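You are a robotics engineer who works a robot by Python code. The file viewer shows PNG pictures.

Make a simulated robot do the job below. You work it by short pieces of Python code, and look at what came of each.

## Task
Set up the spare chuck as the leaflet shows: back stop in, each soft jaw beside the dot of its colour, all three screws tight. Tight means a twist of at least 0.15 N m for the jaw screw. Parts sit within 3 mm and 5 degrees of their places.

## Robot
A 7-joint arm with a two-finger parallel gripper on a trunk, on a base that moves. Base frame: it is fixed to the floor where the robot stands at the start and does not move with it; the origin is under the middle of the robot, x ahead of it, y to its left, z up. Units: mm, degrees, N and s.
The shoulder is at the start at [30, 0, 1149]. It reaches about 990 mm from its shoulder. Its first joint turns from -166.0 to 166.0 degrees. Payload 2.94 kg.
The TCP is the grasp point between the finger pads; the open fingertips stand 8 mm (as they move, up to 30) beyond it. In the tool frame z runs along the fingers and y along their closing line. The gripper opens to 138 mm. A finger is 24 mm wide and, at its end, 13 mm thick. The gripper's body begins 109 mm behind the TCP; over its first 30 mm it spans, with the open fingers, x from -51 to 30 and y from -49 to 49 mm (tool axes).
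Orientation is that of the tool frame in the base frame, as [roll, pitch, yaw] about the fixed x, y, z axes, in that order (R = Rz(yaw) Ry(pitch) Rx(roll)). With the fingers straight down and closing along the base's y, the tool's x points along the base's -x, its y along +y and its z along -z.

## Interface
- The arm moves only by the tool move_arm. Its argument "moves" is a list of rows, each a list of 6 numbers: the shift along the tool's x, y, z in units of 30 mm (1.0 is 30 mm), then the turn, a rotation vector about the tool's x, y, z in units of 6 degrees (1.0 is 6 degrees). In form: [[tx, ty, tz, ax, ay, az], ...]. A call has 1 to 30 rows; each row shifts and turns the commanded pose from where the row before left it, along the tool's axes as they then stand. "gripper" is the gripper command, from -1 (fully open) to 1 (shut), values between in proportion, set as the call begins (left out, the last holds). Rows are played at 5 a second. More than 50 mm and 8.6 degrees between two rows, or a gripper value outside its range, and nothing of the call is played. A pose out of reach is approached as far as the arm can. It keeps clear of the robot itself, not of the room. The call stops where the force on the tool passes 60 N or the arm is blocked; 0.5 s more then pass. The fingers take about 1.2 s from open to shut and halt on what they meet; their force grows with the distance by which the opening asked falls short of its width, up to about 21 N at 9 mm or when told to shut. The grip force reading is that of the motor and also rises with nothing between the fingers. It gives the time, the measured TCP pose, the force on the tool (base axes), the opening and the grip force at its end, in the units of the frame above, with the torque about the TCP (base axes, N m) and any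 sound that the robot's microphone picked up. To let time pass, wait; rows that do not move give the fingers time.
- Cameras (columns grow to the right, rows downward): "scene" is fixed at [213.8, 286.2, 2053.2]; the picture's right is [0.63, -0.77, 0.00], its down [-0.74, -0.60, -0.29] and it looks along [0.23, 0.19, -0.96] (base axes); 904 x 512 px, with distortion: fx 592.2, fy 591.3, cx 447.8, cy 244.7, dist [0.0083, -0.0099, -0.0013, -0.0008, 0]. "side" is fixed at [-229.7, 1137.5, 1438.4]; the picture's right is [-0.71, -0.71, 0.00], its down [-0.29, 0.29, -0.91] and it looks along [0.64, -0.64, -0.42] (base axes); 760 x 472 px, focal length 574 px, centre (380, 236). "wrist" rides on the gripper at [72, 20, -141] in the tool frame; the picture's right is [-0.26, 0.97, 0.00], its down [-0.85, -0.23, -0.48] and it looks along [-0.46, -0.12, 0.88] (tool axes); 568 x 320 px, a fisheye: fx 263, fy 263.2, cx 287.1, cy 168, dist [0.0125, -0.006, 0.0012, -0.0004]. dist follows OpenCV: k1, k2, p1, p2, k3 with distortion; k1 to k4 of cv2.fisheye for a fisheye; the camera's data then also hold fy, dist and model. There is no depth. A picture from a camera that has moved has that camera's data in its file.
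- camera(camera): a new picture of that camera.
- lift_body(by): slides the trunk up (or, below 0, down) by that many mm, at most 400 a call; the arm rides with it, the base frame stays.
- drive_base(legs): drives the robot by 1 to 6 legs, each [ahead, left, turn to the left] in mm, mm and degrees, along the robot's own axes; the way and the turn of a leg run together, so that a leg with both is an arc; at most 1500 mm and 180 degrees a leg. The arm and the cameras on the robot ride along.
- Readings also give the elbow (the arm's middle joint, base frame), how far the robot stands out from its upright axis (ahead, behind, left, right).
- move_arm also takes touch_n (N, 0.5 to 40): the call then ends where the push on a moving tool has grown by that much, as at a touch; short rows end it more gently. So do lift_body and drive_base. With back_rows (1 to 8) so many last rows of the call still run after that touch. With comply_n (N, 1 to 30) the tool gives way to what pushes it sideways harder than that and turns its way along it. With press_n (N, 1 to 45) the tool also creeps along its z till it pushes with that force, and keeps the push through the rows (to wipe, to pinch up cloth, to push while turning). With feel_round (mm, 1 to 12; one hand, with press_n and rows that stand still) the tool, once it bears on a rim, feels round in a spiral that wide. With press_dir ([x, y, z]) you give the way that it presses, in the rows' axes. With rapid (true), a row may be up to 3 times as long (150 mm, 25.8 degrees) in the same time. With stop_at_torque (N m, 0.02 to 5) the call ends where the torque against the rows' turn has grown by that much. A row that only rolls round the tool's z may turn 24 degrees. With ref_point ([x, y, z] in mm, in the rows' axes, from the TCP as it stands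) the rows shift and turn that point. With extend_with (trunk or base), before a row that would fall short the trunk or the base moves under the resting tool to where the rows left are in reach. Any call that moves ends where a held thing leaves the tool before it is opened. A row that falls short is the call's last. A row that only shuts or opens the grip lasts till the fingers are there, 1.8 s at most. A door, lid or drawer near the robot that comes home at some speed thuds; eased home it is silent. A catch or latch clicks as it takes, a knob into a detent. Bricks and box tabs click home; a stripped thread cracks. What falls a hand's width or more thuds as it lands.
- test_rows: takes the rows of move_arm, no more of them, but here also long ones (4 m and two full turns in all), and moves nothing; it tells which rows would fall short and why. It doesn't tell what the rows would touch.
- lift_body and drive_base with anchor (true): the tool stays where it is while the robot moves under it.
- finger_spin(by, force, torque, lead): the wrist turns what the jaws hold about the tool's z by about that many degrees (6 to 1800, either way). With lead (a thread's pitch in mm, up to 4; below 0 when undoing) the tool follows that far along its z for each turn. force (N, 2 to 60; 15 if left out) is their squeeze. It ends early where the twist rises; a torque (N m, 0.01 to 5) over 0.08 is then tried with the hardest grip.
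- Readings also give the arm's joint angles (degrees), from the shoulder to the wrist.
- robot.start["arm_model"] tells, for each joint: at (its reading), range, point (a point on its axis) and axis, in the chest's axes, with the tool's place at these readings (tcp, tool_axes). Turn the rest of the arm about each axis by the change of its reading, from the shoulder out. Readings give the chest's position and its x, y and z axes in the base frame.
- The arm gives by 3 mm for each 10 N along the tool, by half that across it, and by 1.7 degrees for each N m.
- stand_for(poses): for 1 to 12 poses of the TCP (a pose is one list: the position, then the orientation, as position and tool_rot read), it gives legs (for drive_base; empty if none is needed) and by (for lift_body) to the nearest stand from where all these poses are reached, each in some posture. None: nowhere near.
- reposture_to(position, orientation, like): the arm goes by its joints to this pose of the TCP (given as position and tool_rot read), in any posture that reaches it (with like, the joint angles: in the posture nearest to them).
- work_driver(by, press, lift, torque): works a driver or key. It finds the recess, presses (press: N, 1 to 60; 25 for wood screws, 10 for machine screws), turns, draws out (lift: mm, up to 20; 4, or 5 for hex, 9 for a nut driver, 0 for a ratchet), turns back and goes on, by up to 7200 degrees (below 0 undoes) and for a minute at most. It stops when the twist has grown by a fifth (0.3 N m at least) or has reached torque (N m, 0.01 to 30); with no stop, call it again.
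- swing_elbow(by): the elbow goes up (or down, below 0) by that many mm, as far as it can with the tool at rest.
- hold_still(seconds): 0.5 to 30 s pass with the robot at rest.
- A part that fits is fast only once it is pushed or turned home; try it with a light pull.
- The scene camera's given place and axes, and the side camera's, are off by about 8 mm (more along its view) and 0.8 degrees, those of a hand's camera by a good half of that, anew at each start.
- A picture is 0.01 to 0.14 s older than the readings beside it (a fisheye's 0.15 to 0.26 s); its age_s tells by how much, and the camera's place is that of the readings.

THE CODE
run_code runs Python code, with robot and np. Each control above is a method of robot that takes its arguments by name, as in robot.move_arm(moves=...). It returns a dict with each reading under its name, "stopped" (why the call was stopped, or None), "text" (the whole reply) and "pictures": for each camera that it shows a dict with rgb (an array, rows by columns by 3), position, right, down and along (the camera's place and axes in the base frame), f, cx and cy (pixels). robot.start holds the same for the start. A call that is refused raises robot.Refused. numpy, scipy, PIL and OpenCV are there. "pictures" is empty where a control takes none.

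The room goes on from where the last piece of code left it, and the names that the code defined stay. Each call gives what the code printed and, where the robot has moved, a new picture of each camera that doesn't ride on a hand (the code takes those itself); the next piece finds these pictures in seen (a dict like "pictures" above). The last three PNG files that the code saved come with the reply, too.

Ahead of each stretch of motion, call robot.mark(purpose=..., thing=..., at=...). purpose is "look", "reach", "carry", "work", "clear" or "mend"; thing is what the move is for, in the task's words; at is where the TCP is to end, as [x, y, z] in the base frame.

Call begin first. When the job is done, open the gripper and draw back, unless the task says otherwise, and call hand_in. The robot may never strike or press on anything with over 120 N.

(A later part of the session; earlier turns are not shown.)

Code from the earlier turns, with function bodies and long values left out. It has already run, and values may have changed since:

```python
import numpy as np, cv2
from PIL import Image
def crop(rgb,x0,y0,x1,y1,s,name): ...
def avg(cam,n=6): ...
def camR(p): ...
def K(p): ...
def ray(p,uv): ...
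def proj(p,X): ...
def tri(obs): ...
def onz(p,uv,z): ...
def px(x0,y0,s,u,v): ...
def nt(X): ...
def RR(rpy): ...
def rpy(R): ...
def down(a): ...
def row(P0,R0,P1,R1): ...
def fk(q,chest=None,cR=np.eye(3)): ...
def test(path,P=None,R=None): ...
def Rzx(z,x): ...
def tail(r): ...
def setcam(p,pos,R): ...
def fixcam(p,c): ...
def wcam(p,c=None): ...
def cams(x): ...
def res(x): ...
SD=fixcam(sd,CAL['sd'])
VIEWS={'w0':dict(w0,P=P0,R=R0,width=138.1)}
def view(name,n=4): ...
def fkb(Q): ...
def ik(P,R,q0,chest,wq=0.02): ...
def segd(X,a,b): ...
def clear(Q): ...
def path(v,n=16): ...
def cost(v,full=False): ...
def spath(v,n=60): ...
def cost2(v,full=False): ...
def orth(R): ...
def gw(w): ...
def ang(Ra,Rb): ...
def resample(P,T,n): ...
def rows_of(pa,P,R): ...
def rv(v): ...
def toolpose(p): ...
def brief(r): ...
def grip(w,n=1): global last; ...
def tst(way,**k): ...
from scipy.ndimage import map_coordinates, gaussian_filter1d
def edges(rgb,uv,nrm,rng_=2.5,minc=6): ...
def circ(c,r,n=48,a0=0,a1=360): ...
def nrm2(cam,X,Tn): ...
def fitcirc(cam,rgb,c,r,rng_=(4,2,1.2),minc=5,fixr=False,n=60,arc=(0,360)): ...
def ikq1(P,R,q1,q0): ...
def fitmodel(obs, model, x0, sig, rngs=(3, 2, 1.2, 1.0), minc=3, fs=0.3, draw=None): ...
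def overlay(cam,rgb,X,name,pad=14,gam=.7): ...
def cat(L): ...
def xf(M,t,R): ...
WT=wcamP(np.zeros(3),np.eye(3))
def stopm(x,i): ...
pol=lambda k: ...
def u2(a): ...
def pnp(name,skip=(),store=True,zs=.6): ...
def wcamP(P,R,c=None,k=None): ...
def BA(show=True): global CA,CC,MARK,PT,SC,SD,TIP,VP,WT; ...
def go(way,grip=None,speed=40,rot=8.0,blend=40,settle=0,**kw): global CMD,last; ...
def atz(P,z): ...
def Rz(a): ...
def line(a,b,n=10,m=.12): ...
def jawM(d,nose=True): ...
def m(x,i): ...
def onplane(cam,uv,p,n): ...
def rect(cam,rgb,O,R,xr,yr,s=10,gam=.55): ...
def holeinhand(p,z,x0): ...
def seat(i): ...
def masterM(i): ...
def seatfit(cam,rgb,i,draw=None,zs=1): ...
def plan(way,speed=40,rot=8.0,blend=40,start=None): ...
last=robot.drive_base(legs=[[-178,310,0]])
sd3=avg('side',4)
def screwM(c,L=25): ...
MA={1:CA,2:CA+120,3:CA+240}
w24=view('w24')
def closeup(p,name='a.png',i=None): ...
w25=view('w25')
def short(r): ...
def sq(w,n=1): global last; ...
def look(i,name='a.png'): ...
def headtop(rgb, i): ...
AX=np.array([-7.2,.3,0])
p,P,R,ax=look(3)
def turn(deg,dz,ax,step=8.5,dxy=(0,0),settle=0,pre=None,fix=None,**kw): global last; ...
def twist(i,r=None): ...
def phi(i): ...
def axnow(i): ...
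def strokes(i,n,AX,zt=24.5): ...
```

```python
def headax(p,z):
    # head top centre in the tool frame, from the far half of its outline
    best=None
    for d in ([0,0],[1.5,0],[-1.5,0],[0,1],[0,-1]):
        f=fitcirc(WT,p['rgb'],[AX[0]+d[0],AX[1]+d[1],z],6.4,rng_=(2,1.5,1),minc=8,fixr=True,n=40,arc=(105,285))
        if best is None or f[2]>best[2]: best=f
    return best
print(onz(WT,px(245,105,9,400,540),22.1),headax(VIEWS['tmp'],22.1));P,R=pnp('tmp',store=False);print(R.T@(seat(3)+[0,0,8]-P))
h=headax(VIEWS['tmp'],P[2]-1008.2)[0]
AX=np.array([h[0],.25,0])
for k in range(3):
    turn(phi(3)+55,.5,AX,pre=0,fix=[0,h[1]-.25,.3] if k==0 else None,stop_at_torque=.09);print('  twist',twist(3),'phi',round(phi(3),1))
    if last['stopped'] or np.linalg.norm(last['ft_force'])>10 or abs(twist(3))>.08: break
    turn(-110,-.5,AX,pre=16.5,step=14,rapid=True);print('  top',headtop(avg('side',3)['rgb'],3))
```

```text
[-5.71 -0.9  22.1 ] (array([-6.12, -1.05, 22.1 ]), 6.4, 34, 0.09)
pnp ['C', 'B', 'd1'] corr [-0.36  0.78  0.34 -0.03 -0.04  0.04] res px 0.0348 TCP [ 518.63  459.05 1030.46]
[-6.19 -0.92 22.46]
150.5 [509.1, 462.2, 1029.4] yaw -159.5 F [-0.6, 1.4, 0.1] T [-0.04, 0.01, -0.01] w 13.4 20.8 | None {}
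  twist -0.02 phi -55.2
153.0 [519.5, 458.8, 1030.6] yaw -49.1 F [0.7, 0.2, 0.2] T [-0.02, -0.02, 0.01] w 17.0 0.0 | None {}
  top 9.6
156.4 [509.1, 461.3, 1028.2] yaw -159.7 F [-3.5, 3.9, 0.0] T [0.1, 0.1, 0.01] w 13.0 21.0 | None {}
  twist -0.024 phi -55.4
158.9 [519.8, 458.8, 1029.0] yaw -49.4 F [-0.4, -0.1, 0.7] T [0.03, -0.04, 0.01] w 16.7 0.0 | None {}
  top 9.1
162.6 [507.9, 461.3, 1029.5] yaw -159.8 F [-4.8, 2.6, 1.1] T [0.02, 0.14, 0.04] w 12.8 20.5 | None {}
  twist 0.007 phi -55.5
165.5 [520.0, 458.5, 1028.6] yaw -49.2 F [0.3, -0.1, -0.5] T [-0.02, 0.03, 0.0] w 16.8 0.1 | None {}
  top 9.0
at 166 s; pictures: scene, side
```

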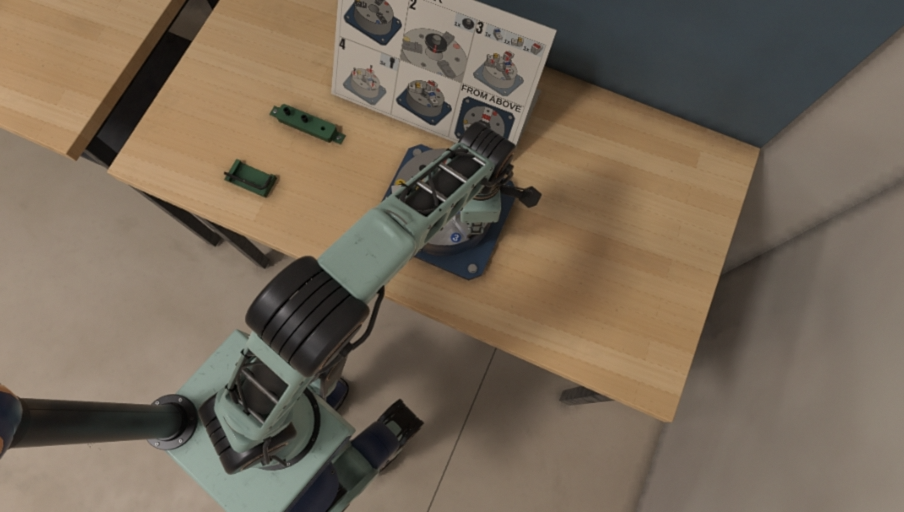

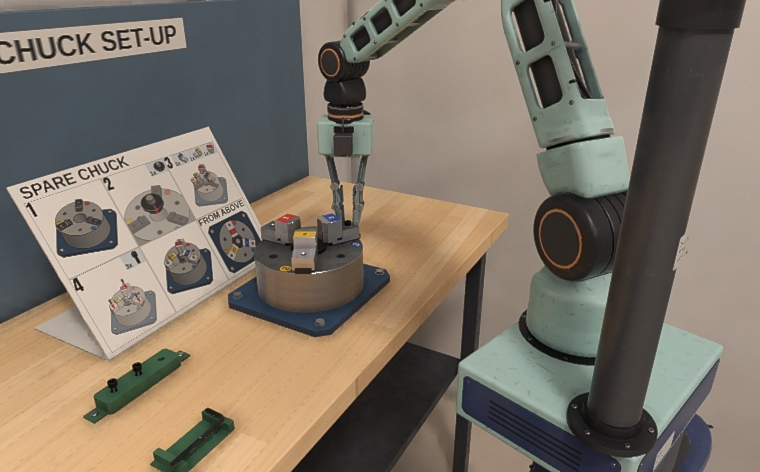

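```python
last=robot.hold_still(seconds=.5);short(last)
p,P,R,ax=look(3)
Wc=wcamP(P,R)
for z in (5,6,7,8,9): print(z,headax(p,P[2]-1000-z),R.T@(seat(3)+[0,0,z]-P))
u,v=proj(SD,seat(3)+[0,0,8]).round().astype(int)
ims=[]
for rgb in (sd3['rgb'],w24['side'],w25['side'],VIEWS['tmp']['side'],p['side']):
    im=cv2.resize((255*(rgb[v-12:v+12,u-8:u+8]/255.)**.7).astype(np.uint8),None,fx=22,fy=22,interpolation=cv2.INTER_CUBIC)
    for z in (0,8):
        for a,b in proj(SD,circ(seat(3)+[0,0,z],6.5,20)[0]): cv2.circle(im,(int((a+.5-u+8)*22),int((b+.5-v+12)*22)),2,(0,255,0),-1)
    ims.append(im)
Image.fromarray(np.hstack(ims)).save('b.png')
```

```text
166.0 [519.9, 458.2, 1028.8] yaw -49.5 F [-0.18, 0.0, 0.06] T [0.02, 0.02, -0.02] w 16.8 0.1 | None {}
pnp ['B', 'd1'] corr [-0.08 -0.02  0.05  0.03 -0.   -0.07] res px 0.07079999999999999 TCP [ 520.07  458.22 1029.33]
axis in tool [-7.87 -0.28 23.28] phi 54.8 tilt [ 0.23 -0.3 ]
5 (array([-9.24, -0.71, 24.33]), 6.4, 39, 0.1) [-7.88 -0.28 24.28]
6 (array([-8.67, -0.58, 23.33]), 6.4, 38, 0.11) [-7.87 -0.28 23.28]
7 (array([-8.1 , -0.44, 22.33]), 6.4, 38, 0.11) [-7.86 -0.28 22.28]
8 (array([-7.53, -0.31, 21.33]), 6.4, 38, 0.14) [-7.86 -0.27 21.28]
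9 (array([-6.96, -0.18, 20.33]), 6.4, 38, 0.15) [-7.85 -0.27 20.28]
at 166 s; pictures: scene, side, w.png, a.png, b.png
```

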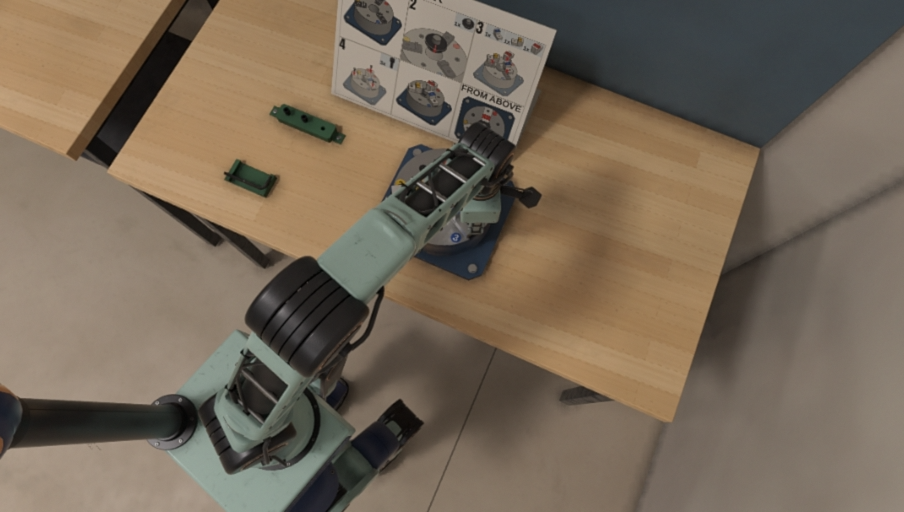

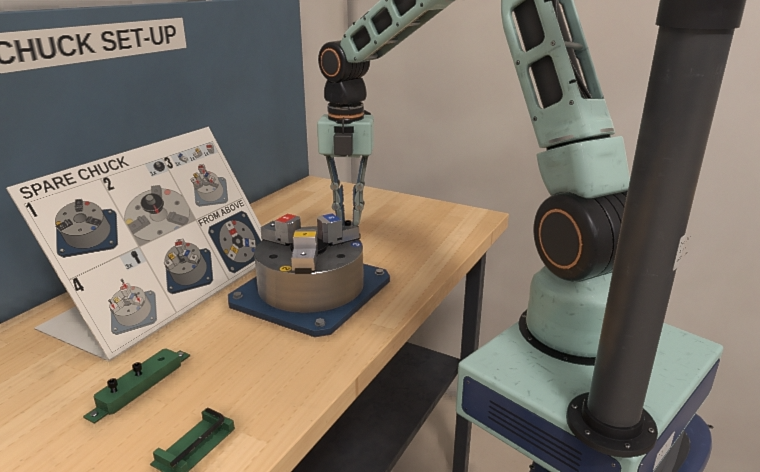

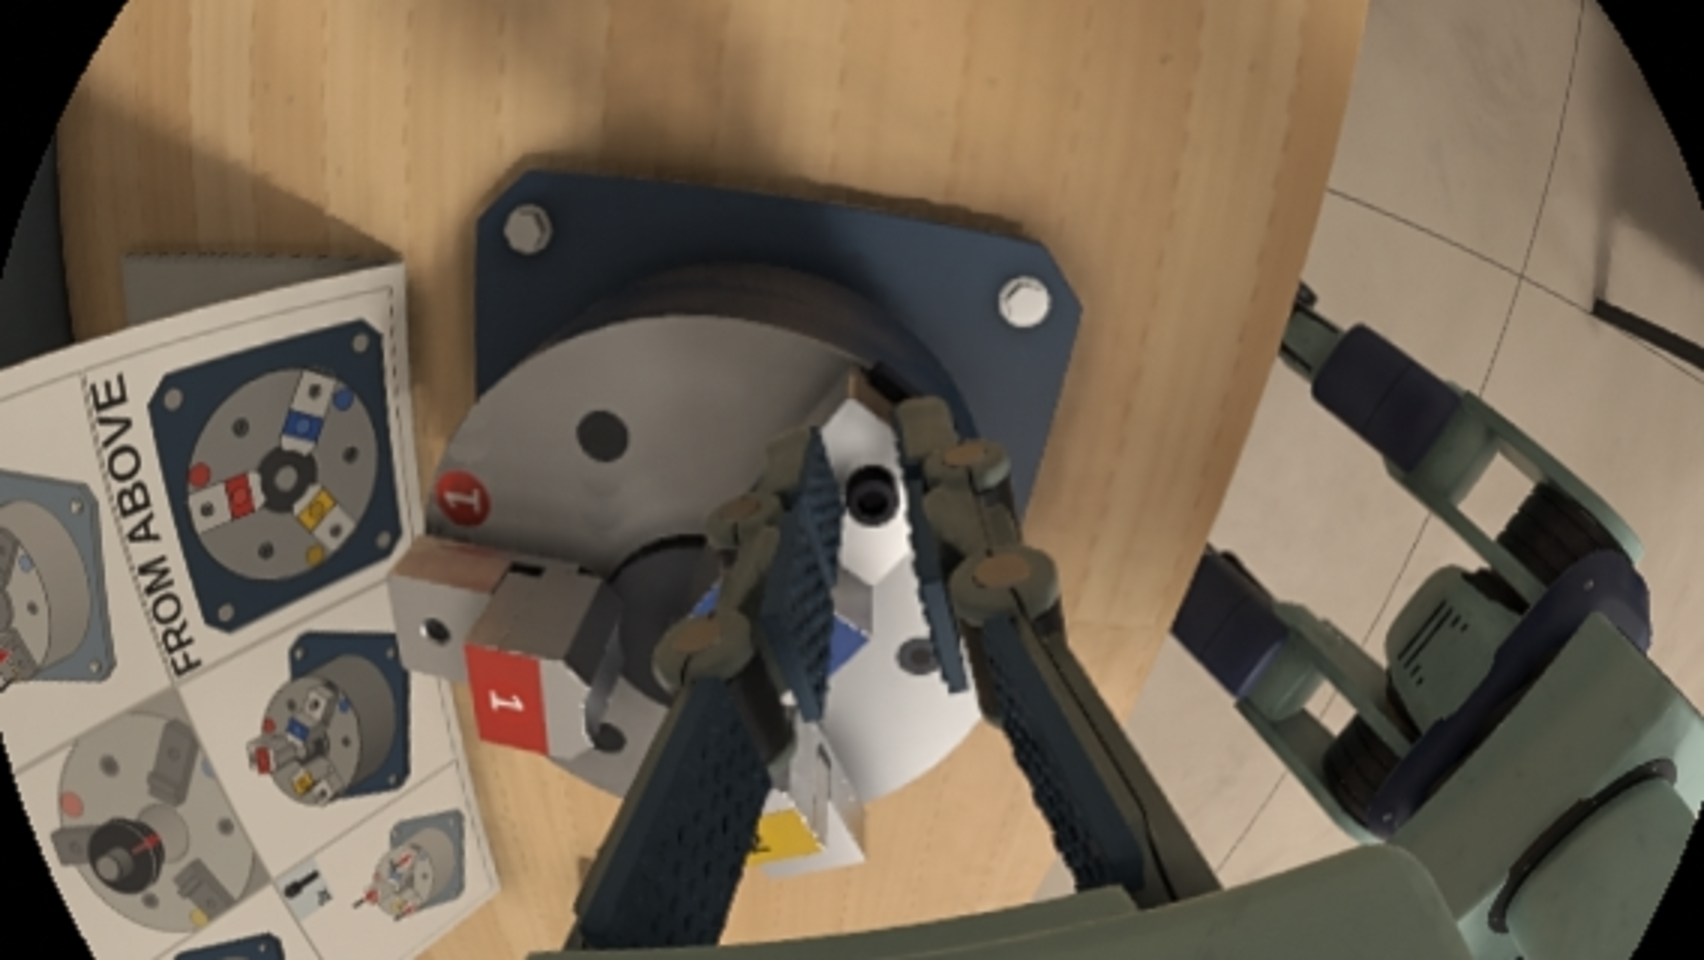

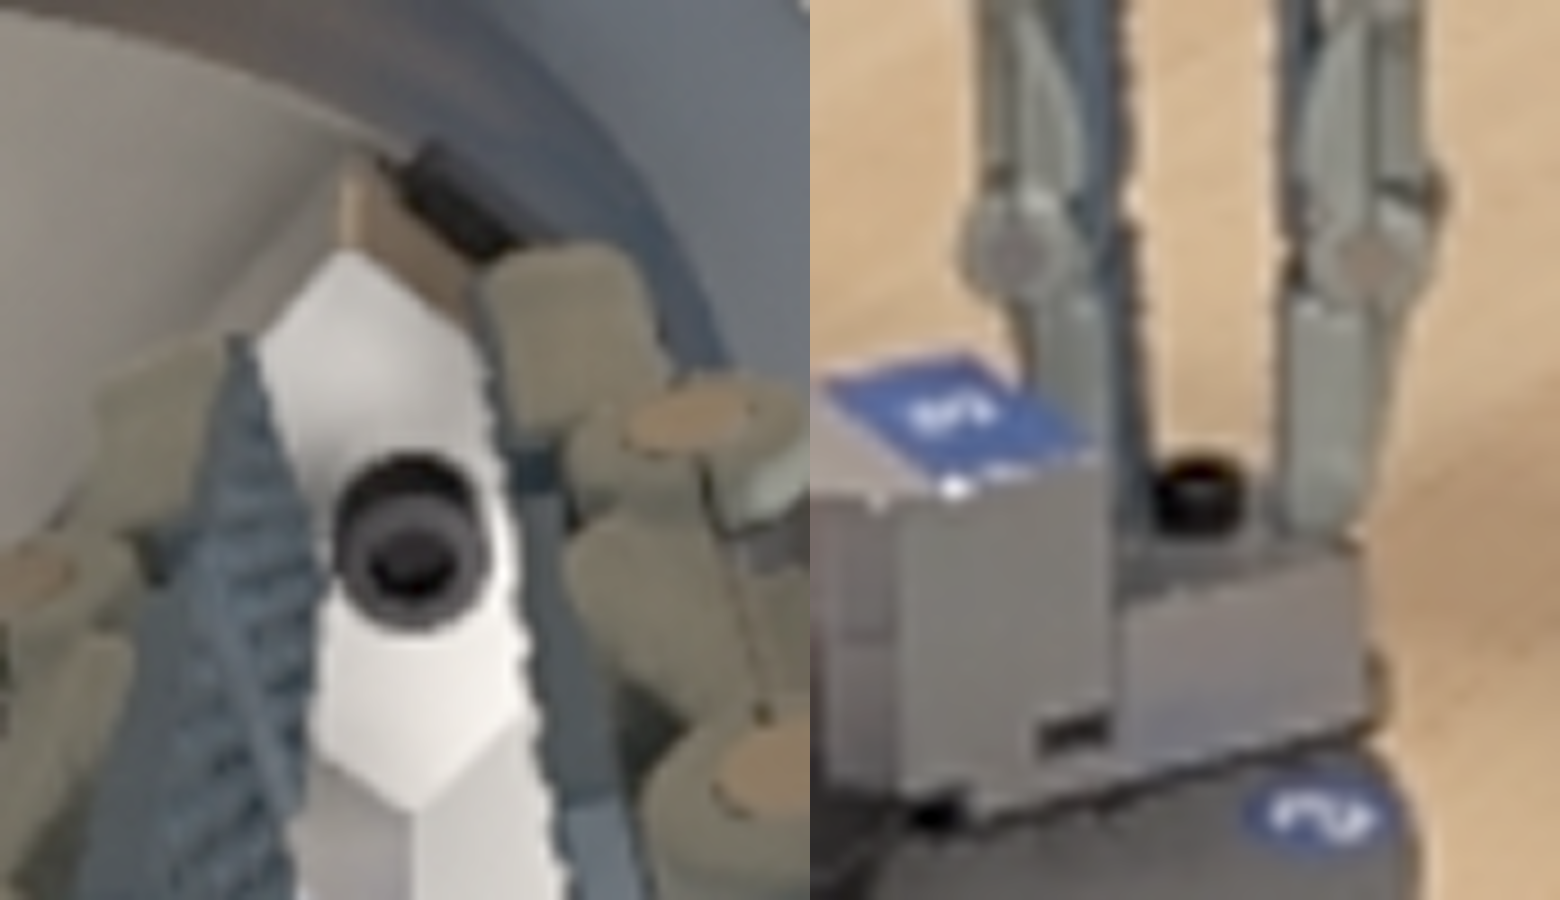

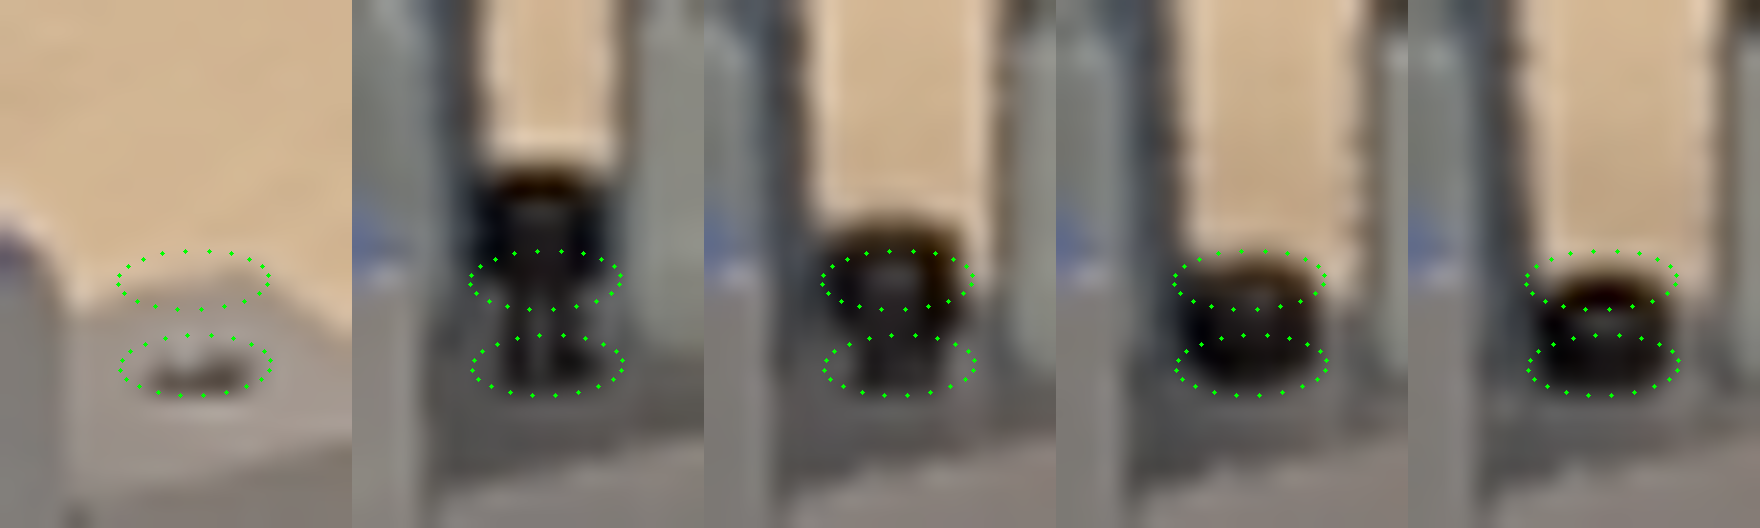

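```python
AX=np.array([-7.2,.25,0])
for k in range(2):
    turn(phi(3)+55,.3,AX,pre=0,fix=[-.6,-.5,0] if k==0 else None,stop_at_torque=.08);print('  twist',twist(3),'phi',round(phi(3),1))
    if last['stopped'] or np.linalg.norm(last['ft_force'])>10 or abs(twist(3))>.06: break
    turn(-110,-.3,AX,pre=16.5,step=14,rapid=True);print('  top',headtop(avg('side',3)['rgb'],3))
```

```text
168.0 [520.0, 456.7, 1028.1] yaw -66.1 F [0.2, 1.6, 0.9] T [0.01, 0.04, -0.04] w 12.9 20.9 | stopped in row 6: the torque grew by the amount asked; the commanded pose is now the measured one {}
  twist -0.031 phi 38.2
at 168 s; pictures: scene, side
```

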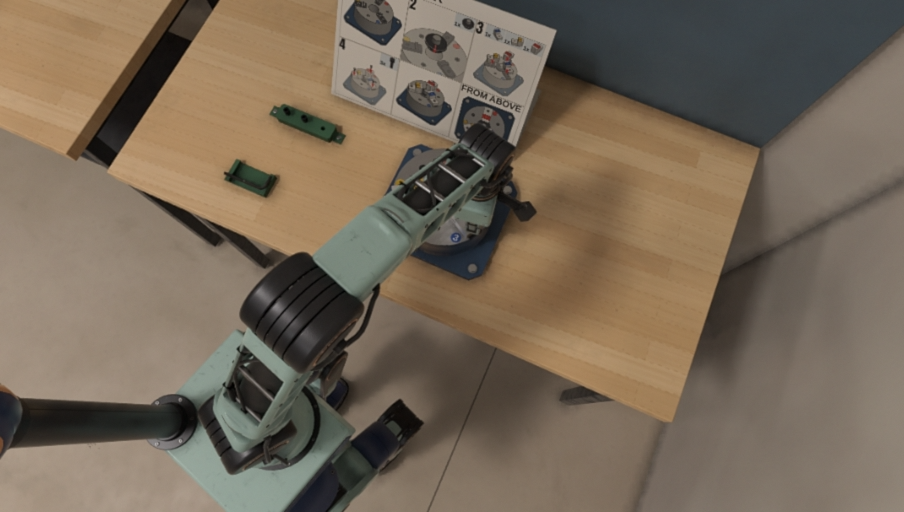

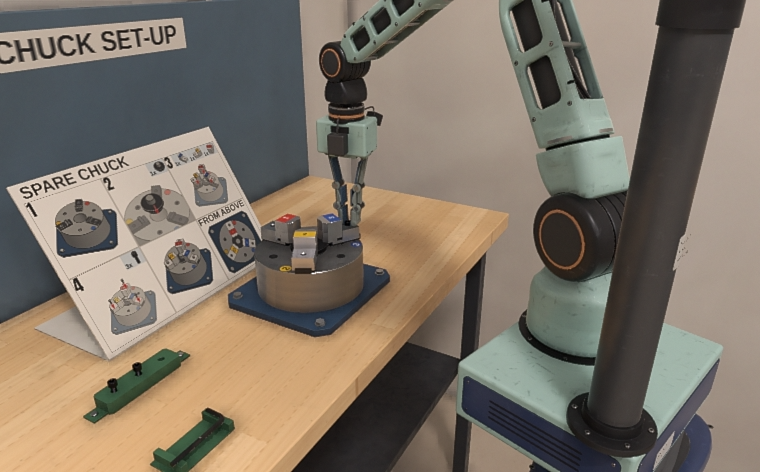

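```python
turn(10,0,AX,step=2,stop_at_torque=.35);print('  twist',twist(3),'phi',round(phi(3),1));print(last['text'])
```

```text
169.5 [516.5, 457.6, 1028.7] yaw -75.6 F [0.0, 0.8, 0.4] T [0.03, 0.04, 0.17] w 13.0 21.0 | None {}
  twist 0.171 phi 28.7
time_s: 169.5
position: [516.5, 457.6, 1028.7]
tool_rot: [-180.0, -0.2, -75.6]
ft_force: [0.0, 0.8, 0.4]
ft_torque: [0.03, 0.04, 0.17]
gripper_width: 13.0
finger_force: 21.0
joint angles: [15.5, 24.1, 14.6, 100.1, -7.3, 56.7, -102.7]
elbow: [204.9, 452.5, 1465.4]
joints allow a turn about the tool's z of: [330.0, -110.0]
trunk travel left (down, up): [-369.0, 85.0]
robot x, y, heading: [1.5, 495.1, -0.3]
stands out: [568.0, 283.0, 283.0, 283.0]
chest position: [2.5, 493.9, 1149.1]
chest axes: [[1.0, -0.0026, 0.0], [0.0026, 1.0, 0.0], [0.0, 0.0, 1.0]]
at 170 s; pictures: scene, side
```

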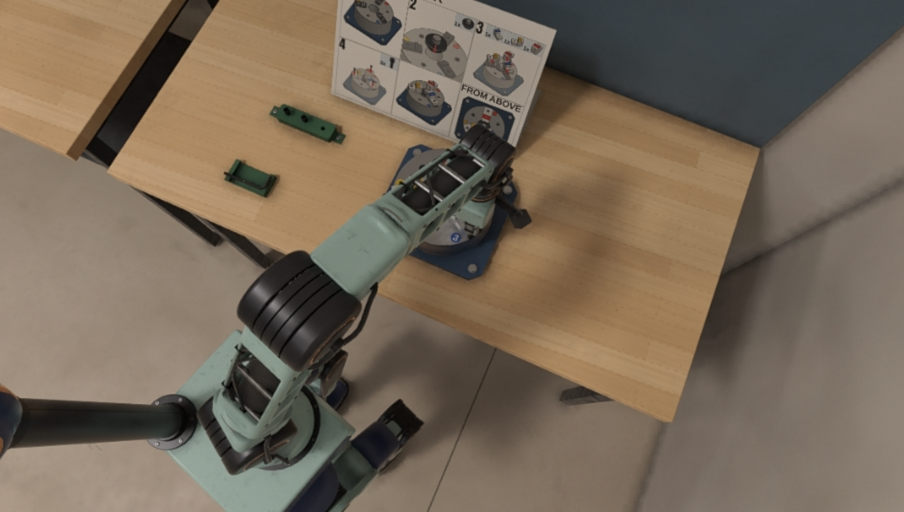

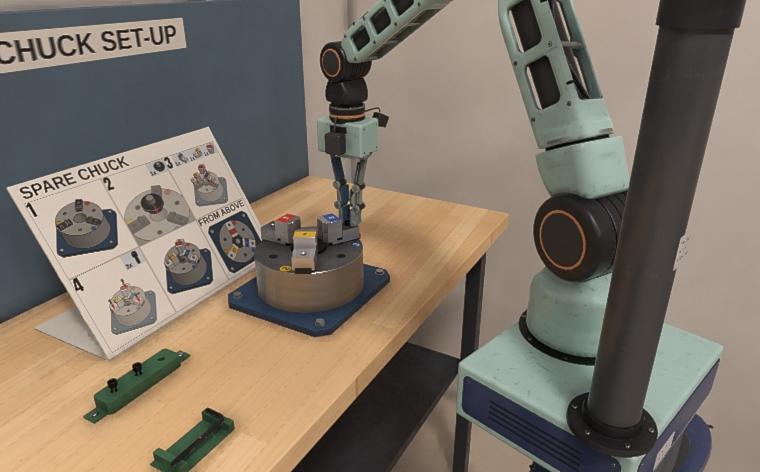

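```python
for k in range(2):
    turn(10,0,AX,step=2.5);print('  twist',twist(3),'phi',round(phi(3),1))
    if twist(3)>.24 or last['stopped']: break
```

```text
171.3 [515.9, 456.6, 1027.7] yaw -85.7 F [0.1, 0.1, -0.1] T [-0.06, -0.02, 0.02] w 13.0 21.1 | None {}
  twist 0.021 phi 18.6
172.6 [514.8, 455.4, 1027.9] yaw -96.3 F [-2.9, -2.0, 0.3] T [-0.06, 0.04, 0.1] w 12.7 20.6 | None {}
  twist 0.075 phi 8.0
at 173 s; pictures: scene, side
```

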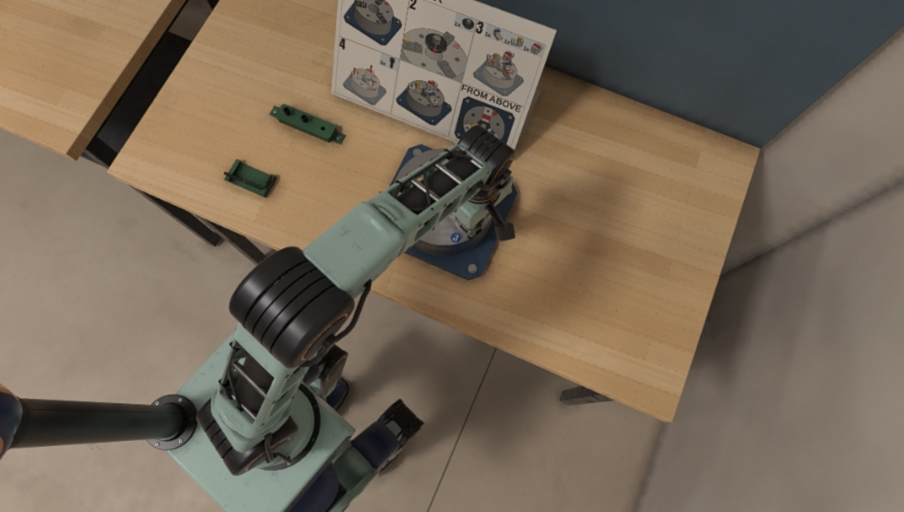

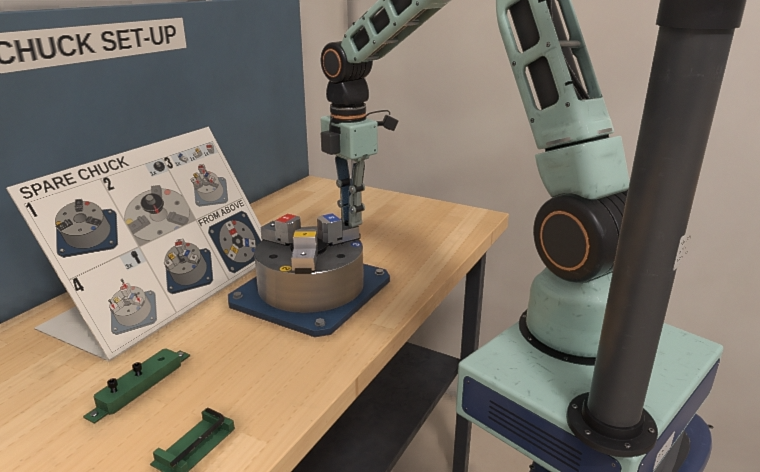

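```python
last=robot.hold_still(seconds=.5);short(last)
p,P,R,ax=look(3)
turn(12,0,AX,step=3,stop_at_torque=.22);print('  twist',twist(3),'phi',round(phi(3),1))
```

```text
173.1 [514.8, 455.4, 1027.9] yaw -96.3 F [-3.2, -1.45, -0.25] T [-0.05, 0.06, 0.09] w 12.7 21.0 | None {}
pnp ['A', 'C', 'B', 'd3'] corr [-0.42  0.87  0.29  0.04 -0.05 -0.12] res px 0.0408 TCP [ 514.53  455.82 1028.75]
axis in tool [-8.64  0.22 22.7 ] phi 8.1 tilt [ 0.04 -0.45]
174.1 [513.3, 457.1, 1028.6] yaw -107.9 F [-2.6, 0.0, -0.4] T [-0.02, 0.05, 0.11] w 13.3 21.4 | None {}
  twist 0.091 phi -3.6
at 174 s; pictures: scene, side, w.png, a.png
```

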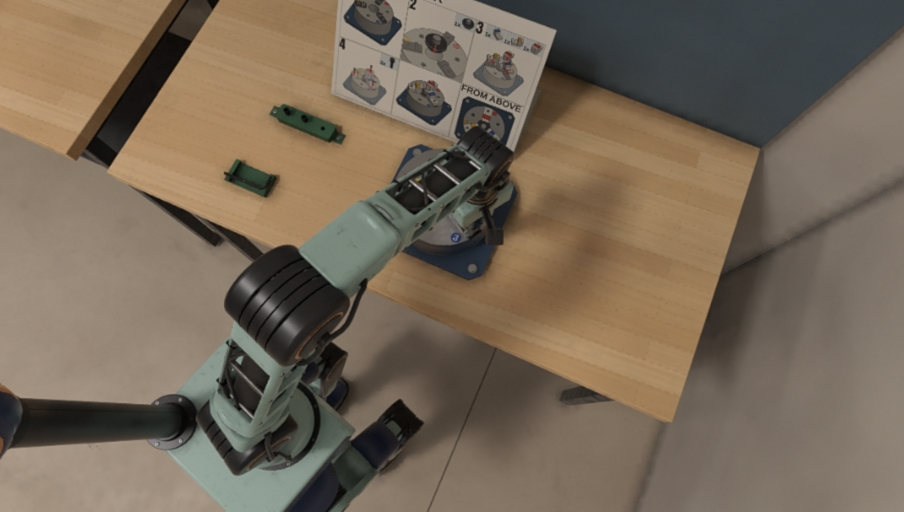

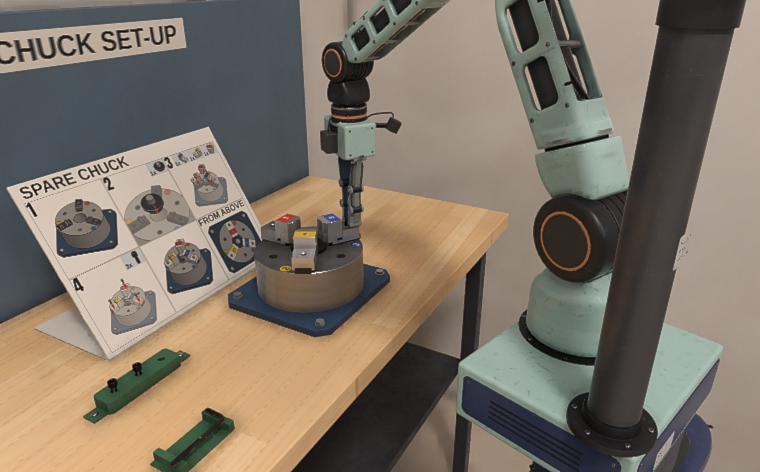

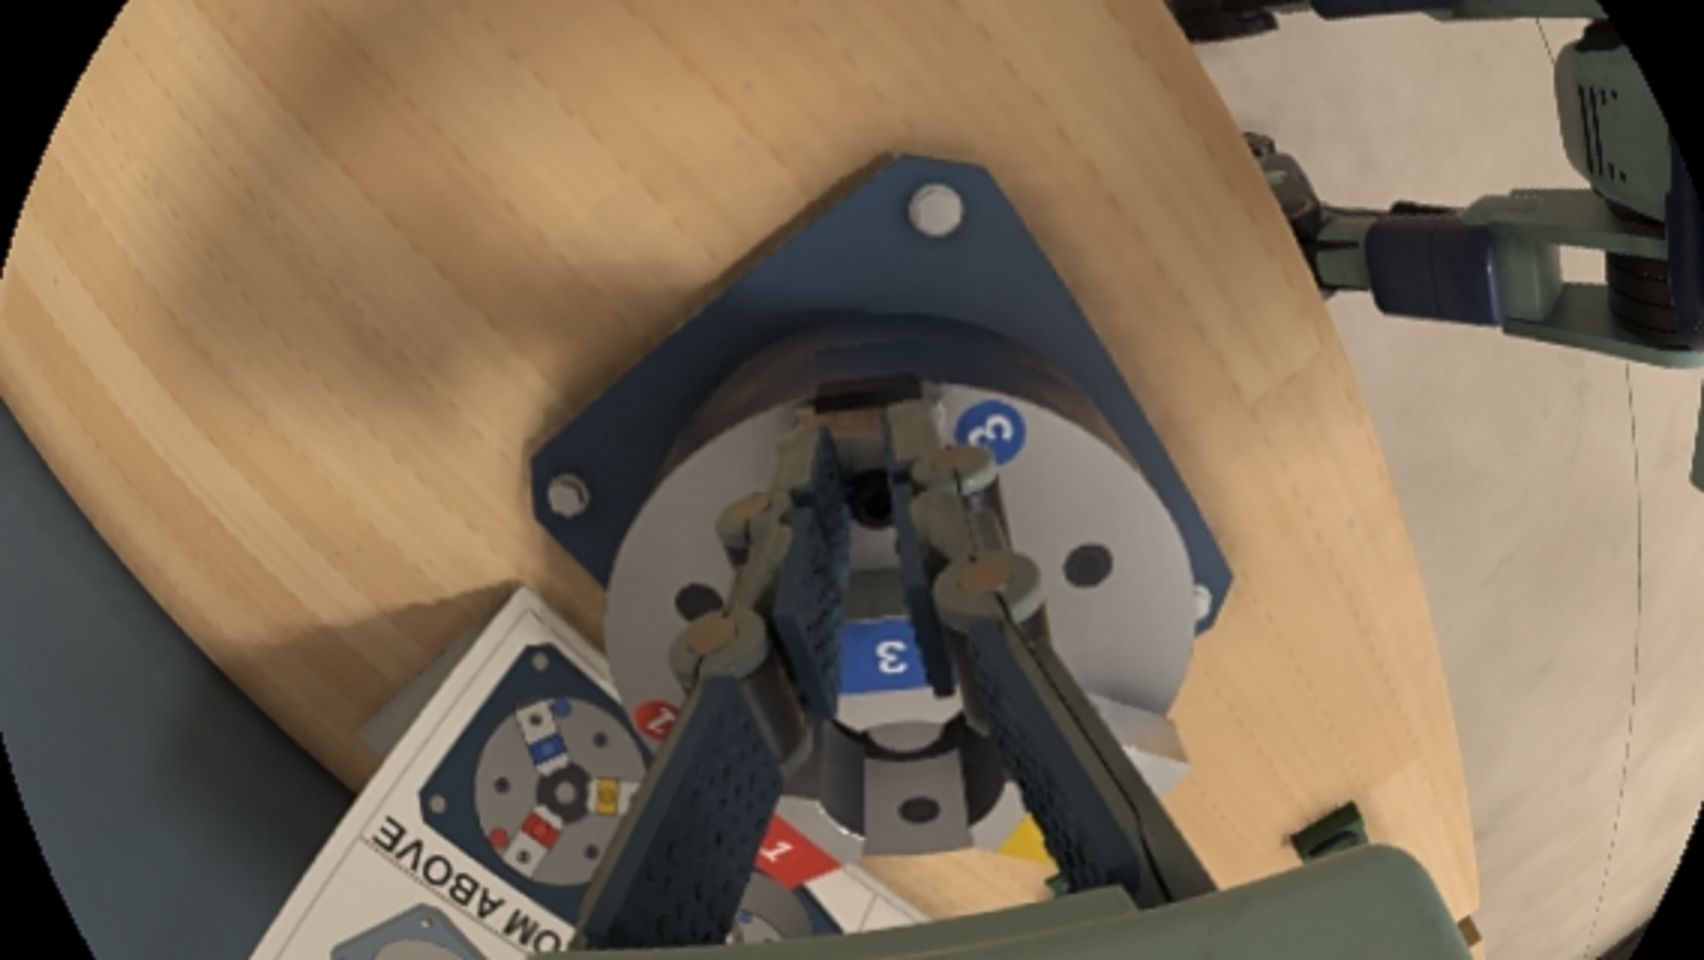

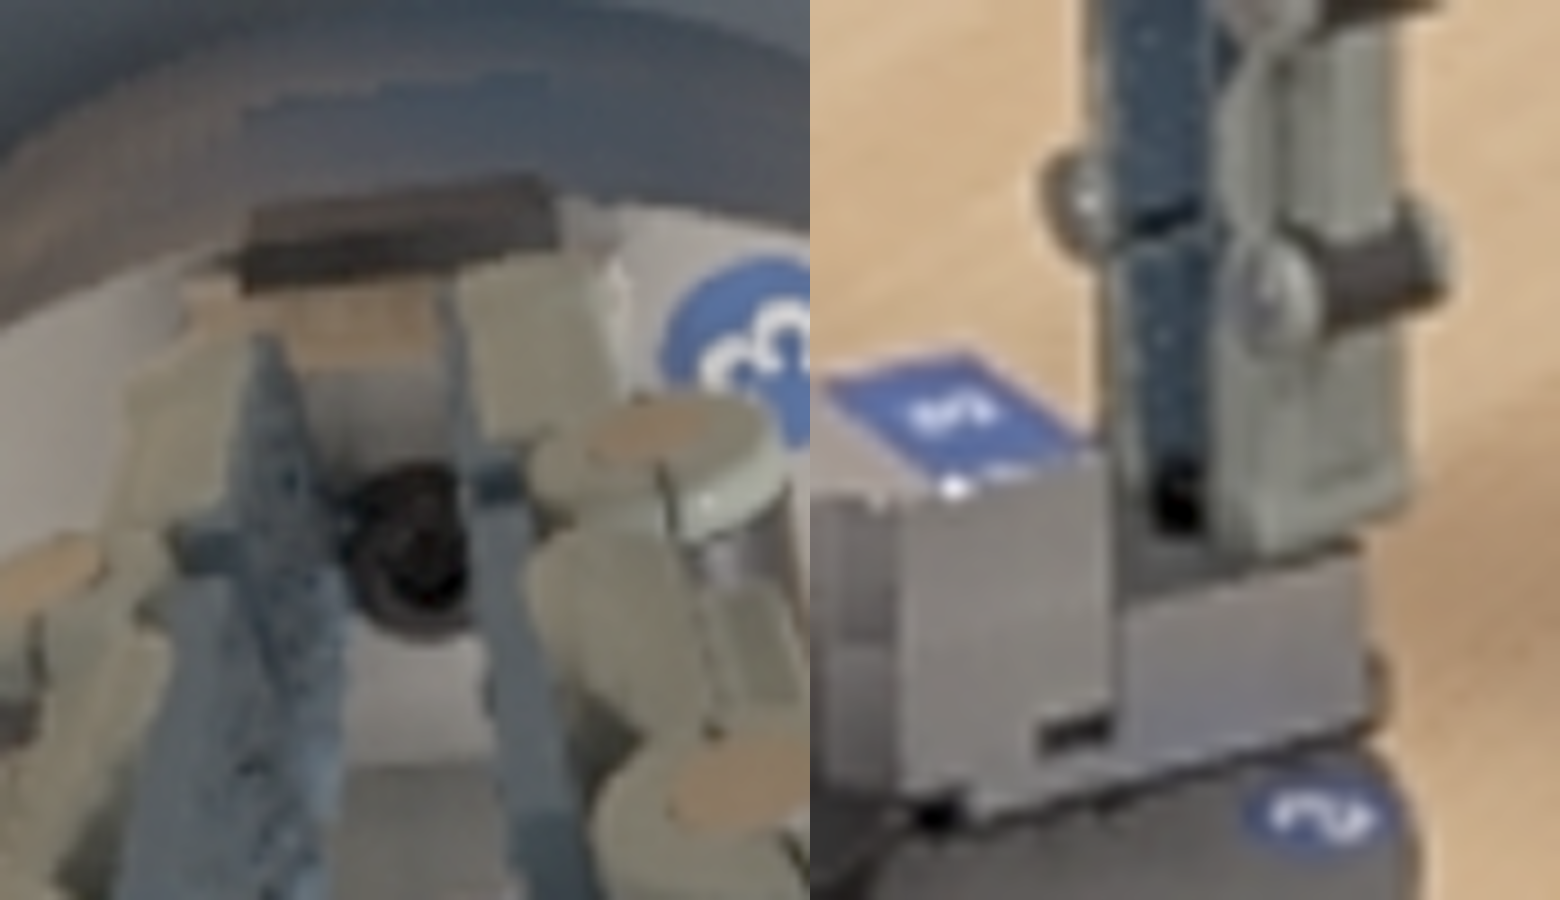

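```python
def creep(steps,ax,**kw):
    global last
    pa=[(ax-Rz(a)@ax,Rz(a)) for a in np.cumsum(steps)]
    last=robot.move_arm(moves=rows_of(pa,np.zeros(3),np.eye(3)),**kw);short(last)
AX=np.array([-8.4,.2,0])
creep([.8,.8,.6,.5,.4,.3,.2,.15],AX);print('  twist',twist(3),'phi',round(phi(3),1))
last=robot.hold_still(seconds=.5);short(last);print(twist(3))
```

```text
175.9 [513.0, 457.5, 1028.7] yaw -111.7 F [-1.6, -0.7, -0.7] T [0.01, -0.02, 0.05] w 13.3 21.4 | None {}
  twist 0.041 phi -7.4
176.4 [513.0, 457.5, 1028.7] yaw -111.8 F [-0.59, -0.21, 0.26] T [-0.03, 0.02, 0.05] w 13.3 21.7 | None {}
0.046
at 176 s; pictures: scene, side
```

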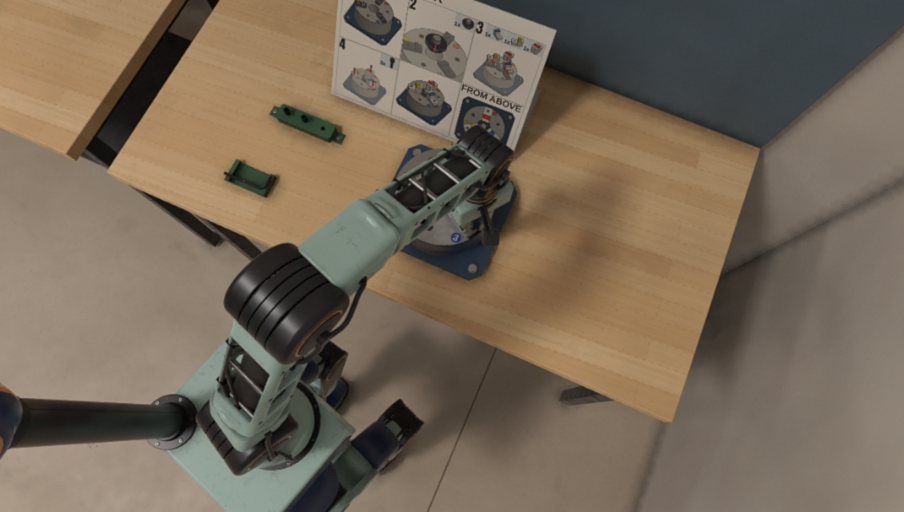

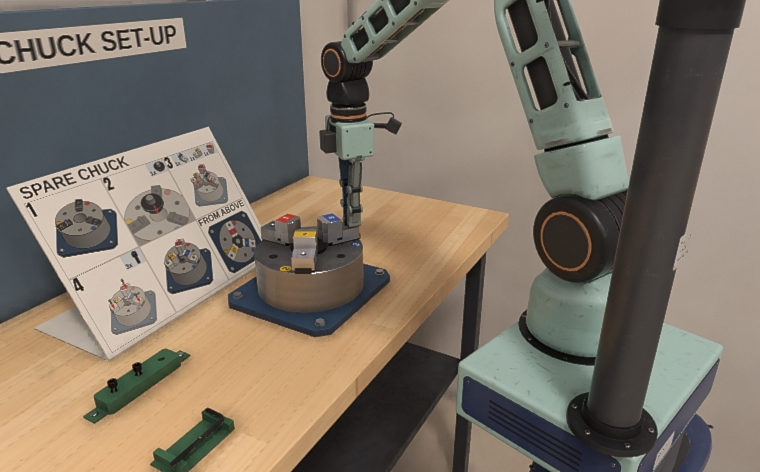

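```python
turn(12,0,AX,step=3,stop_at_torque=.14);print('  twist',twist(3),'phi',round(phi(3),1))
```

```text
177.4 [510.5, 457.5, 1028.1] yaw -123.4 F [-2.5, -0.5, 0.7] T [-0.04, 0.09, 0.08] w 12.9 20.4 | None {}
  twist 0.065 phi -19.1
at 177 s; pictures: scene, side
```

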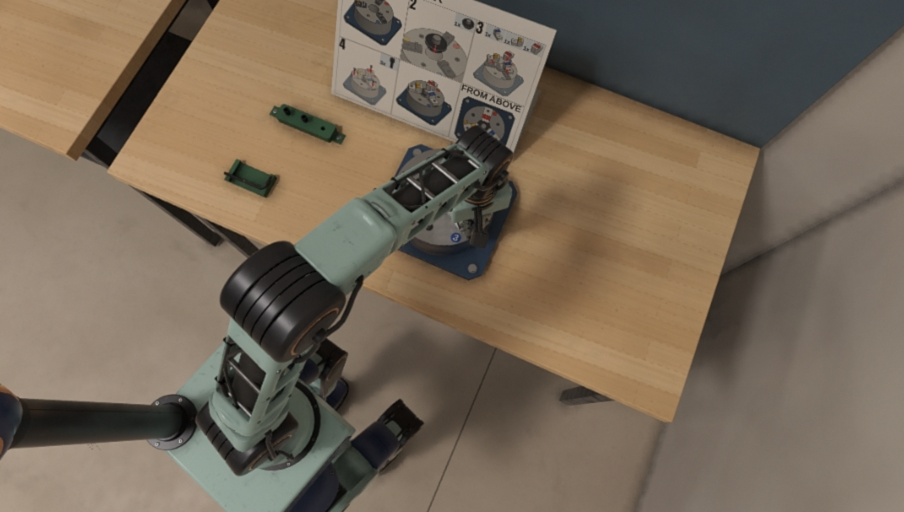

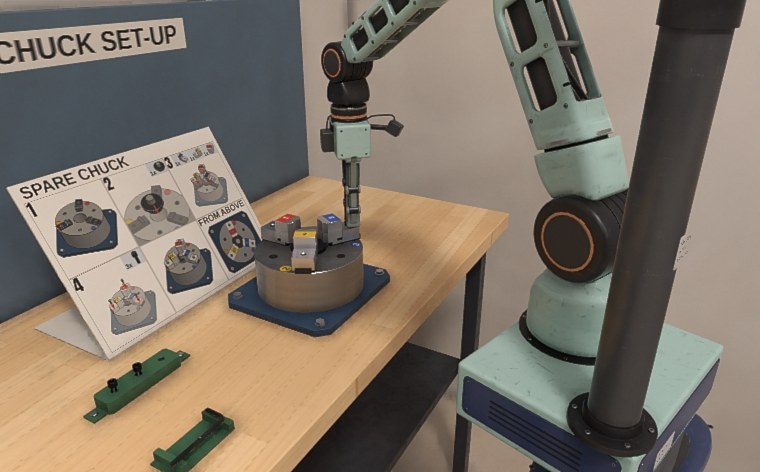

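```python
p,P,R,ax=look(3,None)
turn(phi(3)-18,0,np.array([ax[0],.2,0]),pre=16.5,step=8)
ax=axnow(3);print(ax)
last=robot.move_arm(moves=[[(ax[0]+1)/60,0,0,0,0,0]]*2+[[0]*6]*2);short(last)
p,P,R,ax=look(3)
AX=np.array([ax[0],.25,0])
turn(12,0,AX,step=3,pre=0,fix=[0,ax[1]-.25,0],stop_at_torque=.165);print('  twist',twist(3),'phi',round(phi(3),1))
```

```text
pnp ['C', 'd3'] corr [ 0.   -0.76  0.47  0.13  0.11 -0.81] res px 0.6336 TCP [ 510.32  456.4  1029.28]
axis in tool [-9.51  0.14 23.19] phi -18.3 tilt [-0.16 -0.58]
179.3 [517.0, 457.2, 1030.1] yaw -86.9 F [0.8, 0.7, 0.4] T [-0.01, 0.01, -0.04] w 15.8 0.1 | None {}
[-7.73  1.42 24.37]
180.9 [516.3, 462.6, 1030.1] yaw -86.8 F [0.28, 0.04, 0.57] T [0.0, 0.0, 0.02] w 15.8 0.2 | None {}
pnp ['A', 'B', 'd1'] corr [ 1.27  0.67  0.19  0.02 -0.06 -0.05] res px 0.1512 TCP [ 517.31  462.92 1030.31]
axis in tool [-1.5   1.98 24.32] phi 17.5 tilt [ 0.02 -0.14]
182.5 [515.0, 463.1, 1028.4] yaw -98.8 F [0.3, -1.5, -0.3] T [-0.04, -0.04, 0.11] w 12.7 20.8 | None {}
  twist 0.111 phi 5.5
at 182 s; pictures: scene, side, w.png, a.png
```

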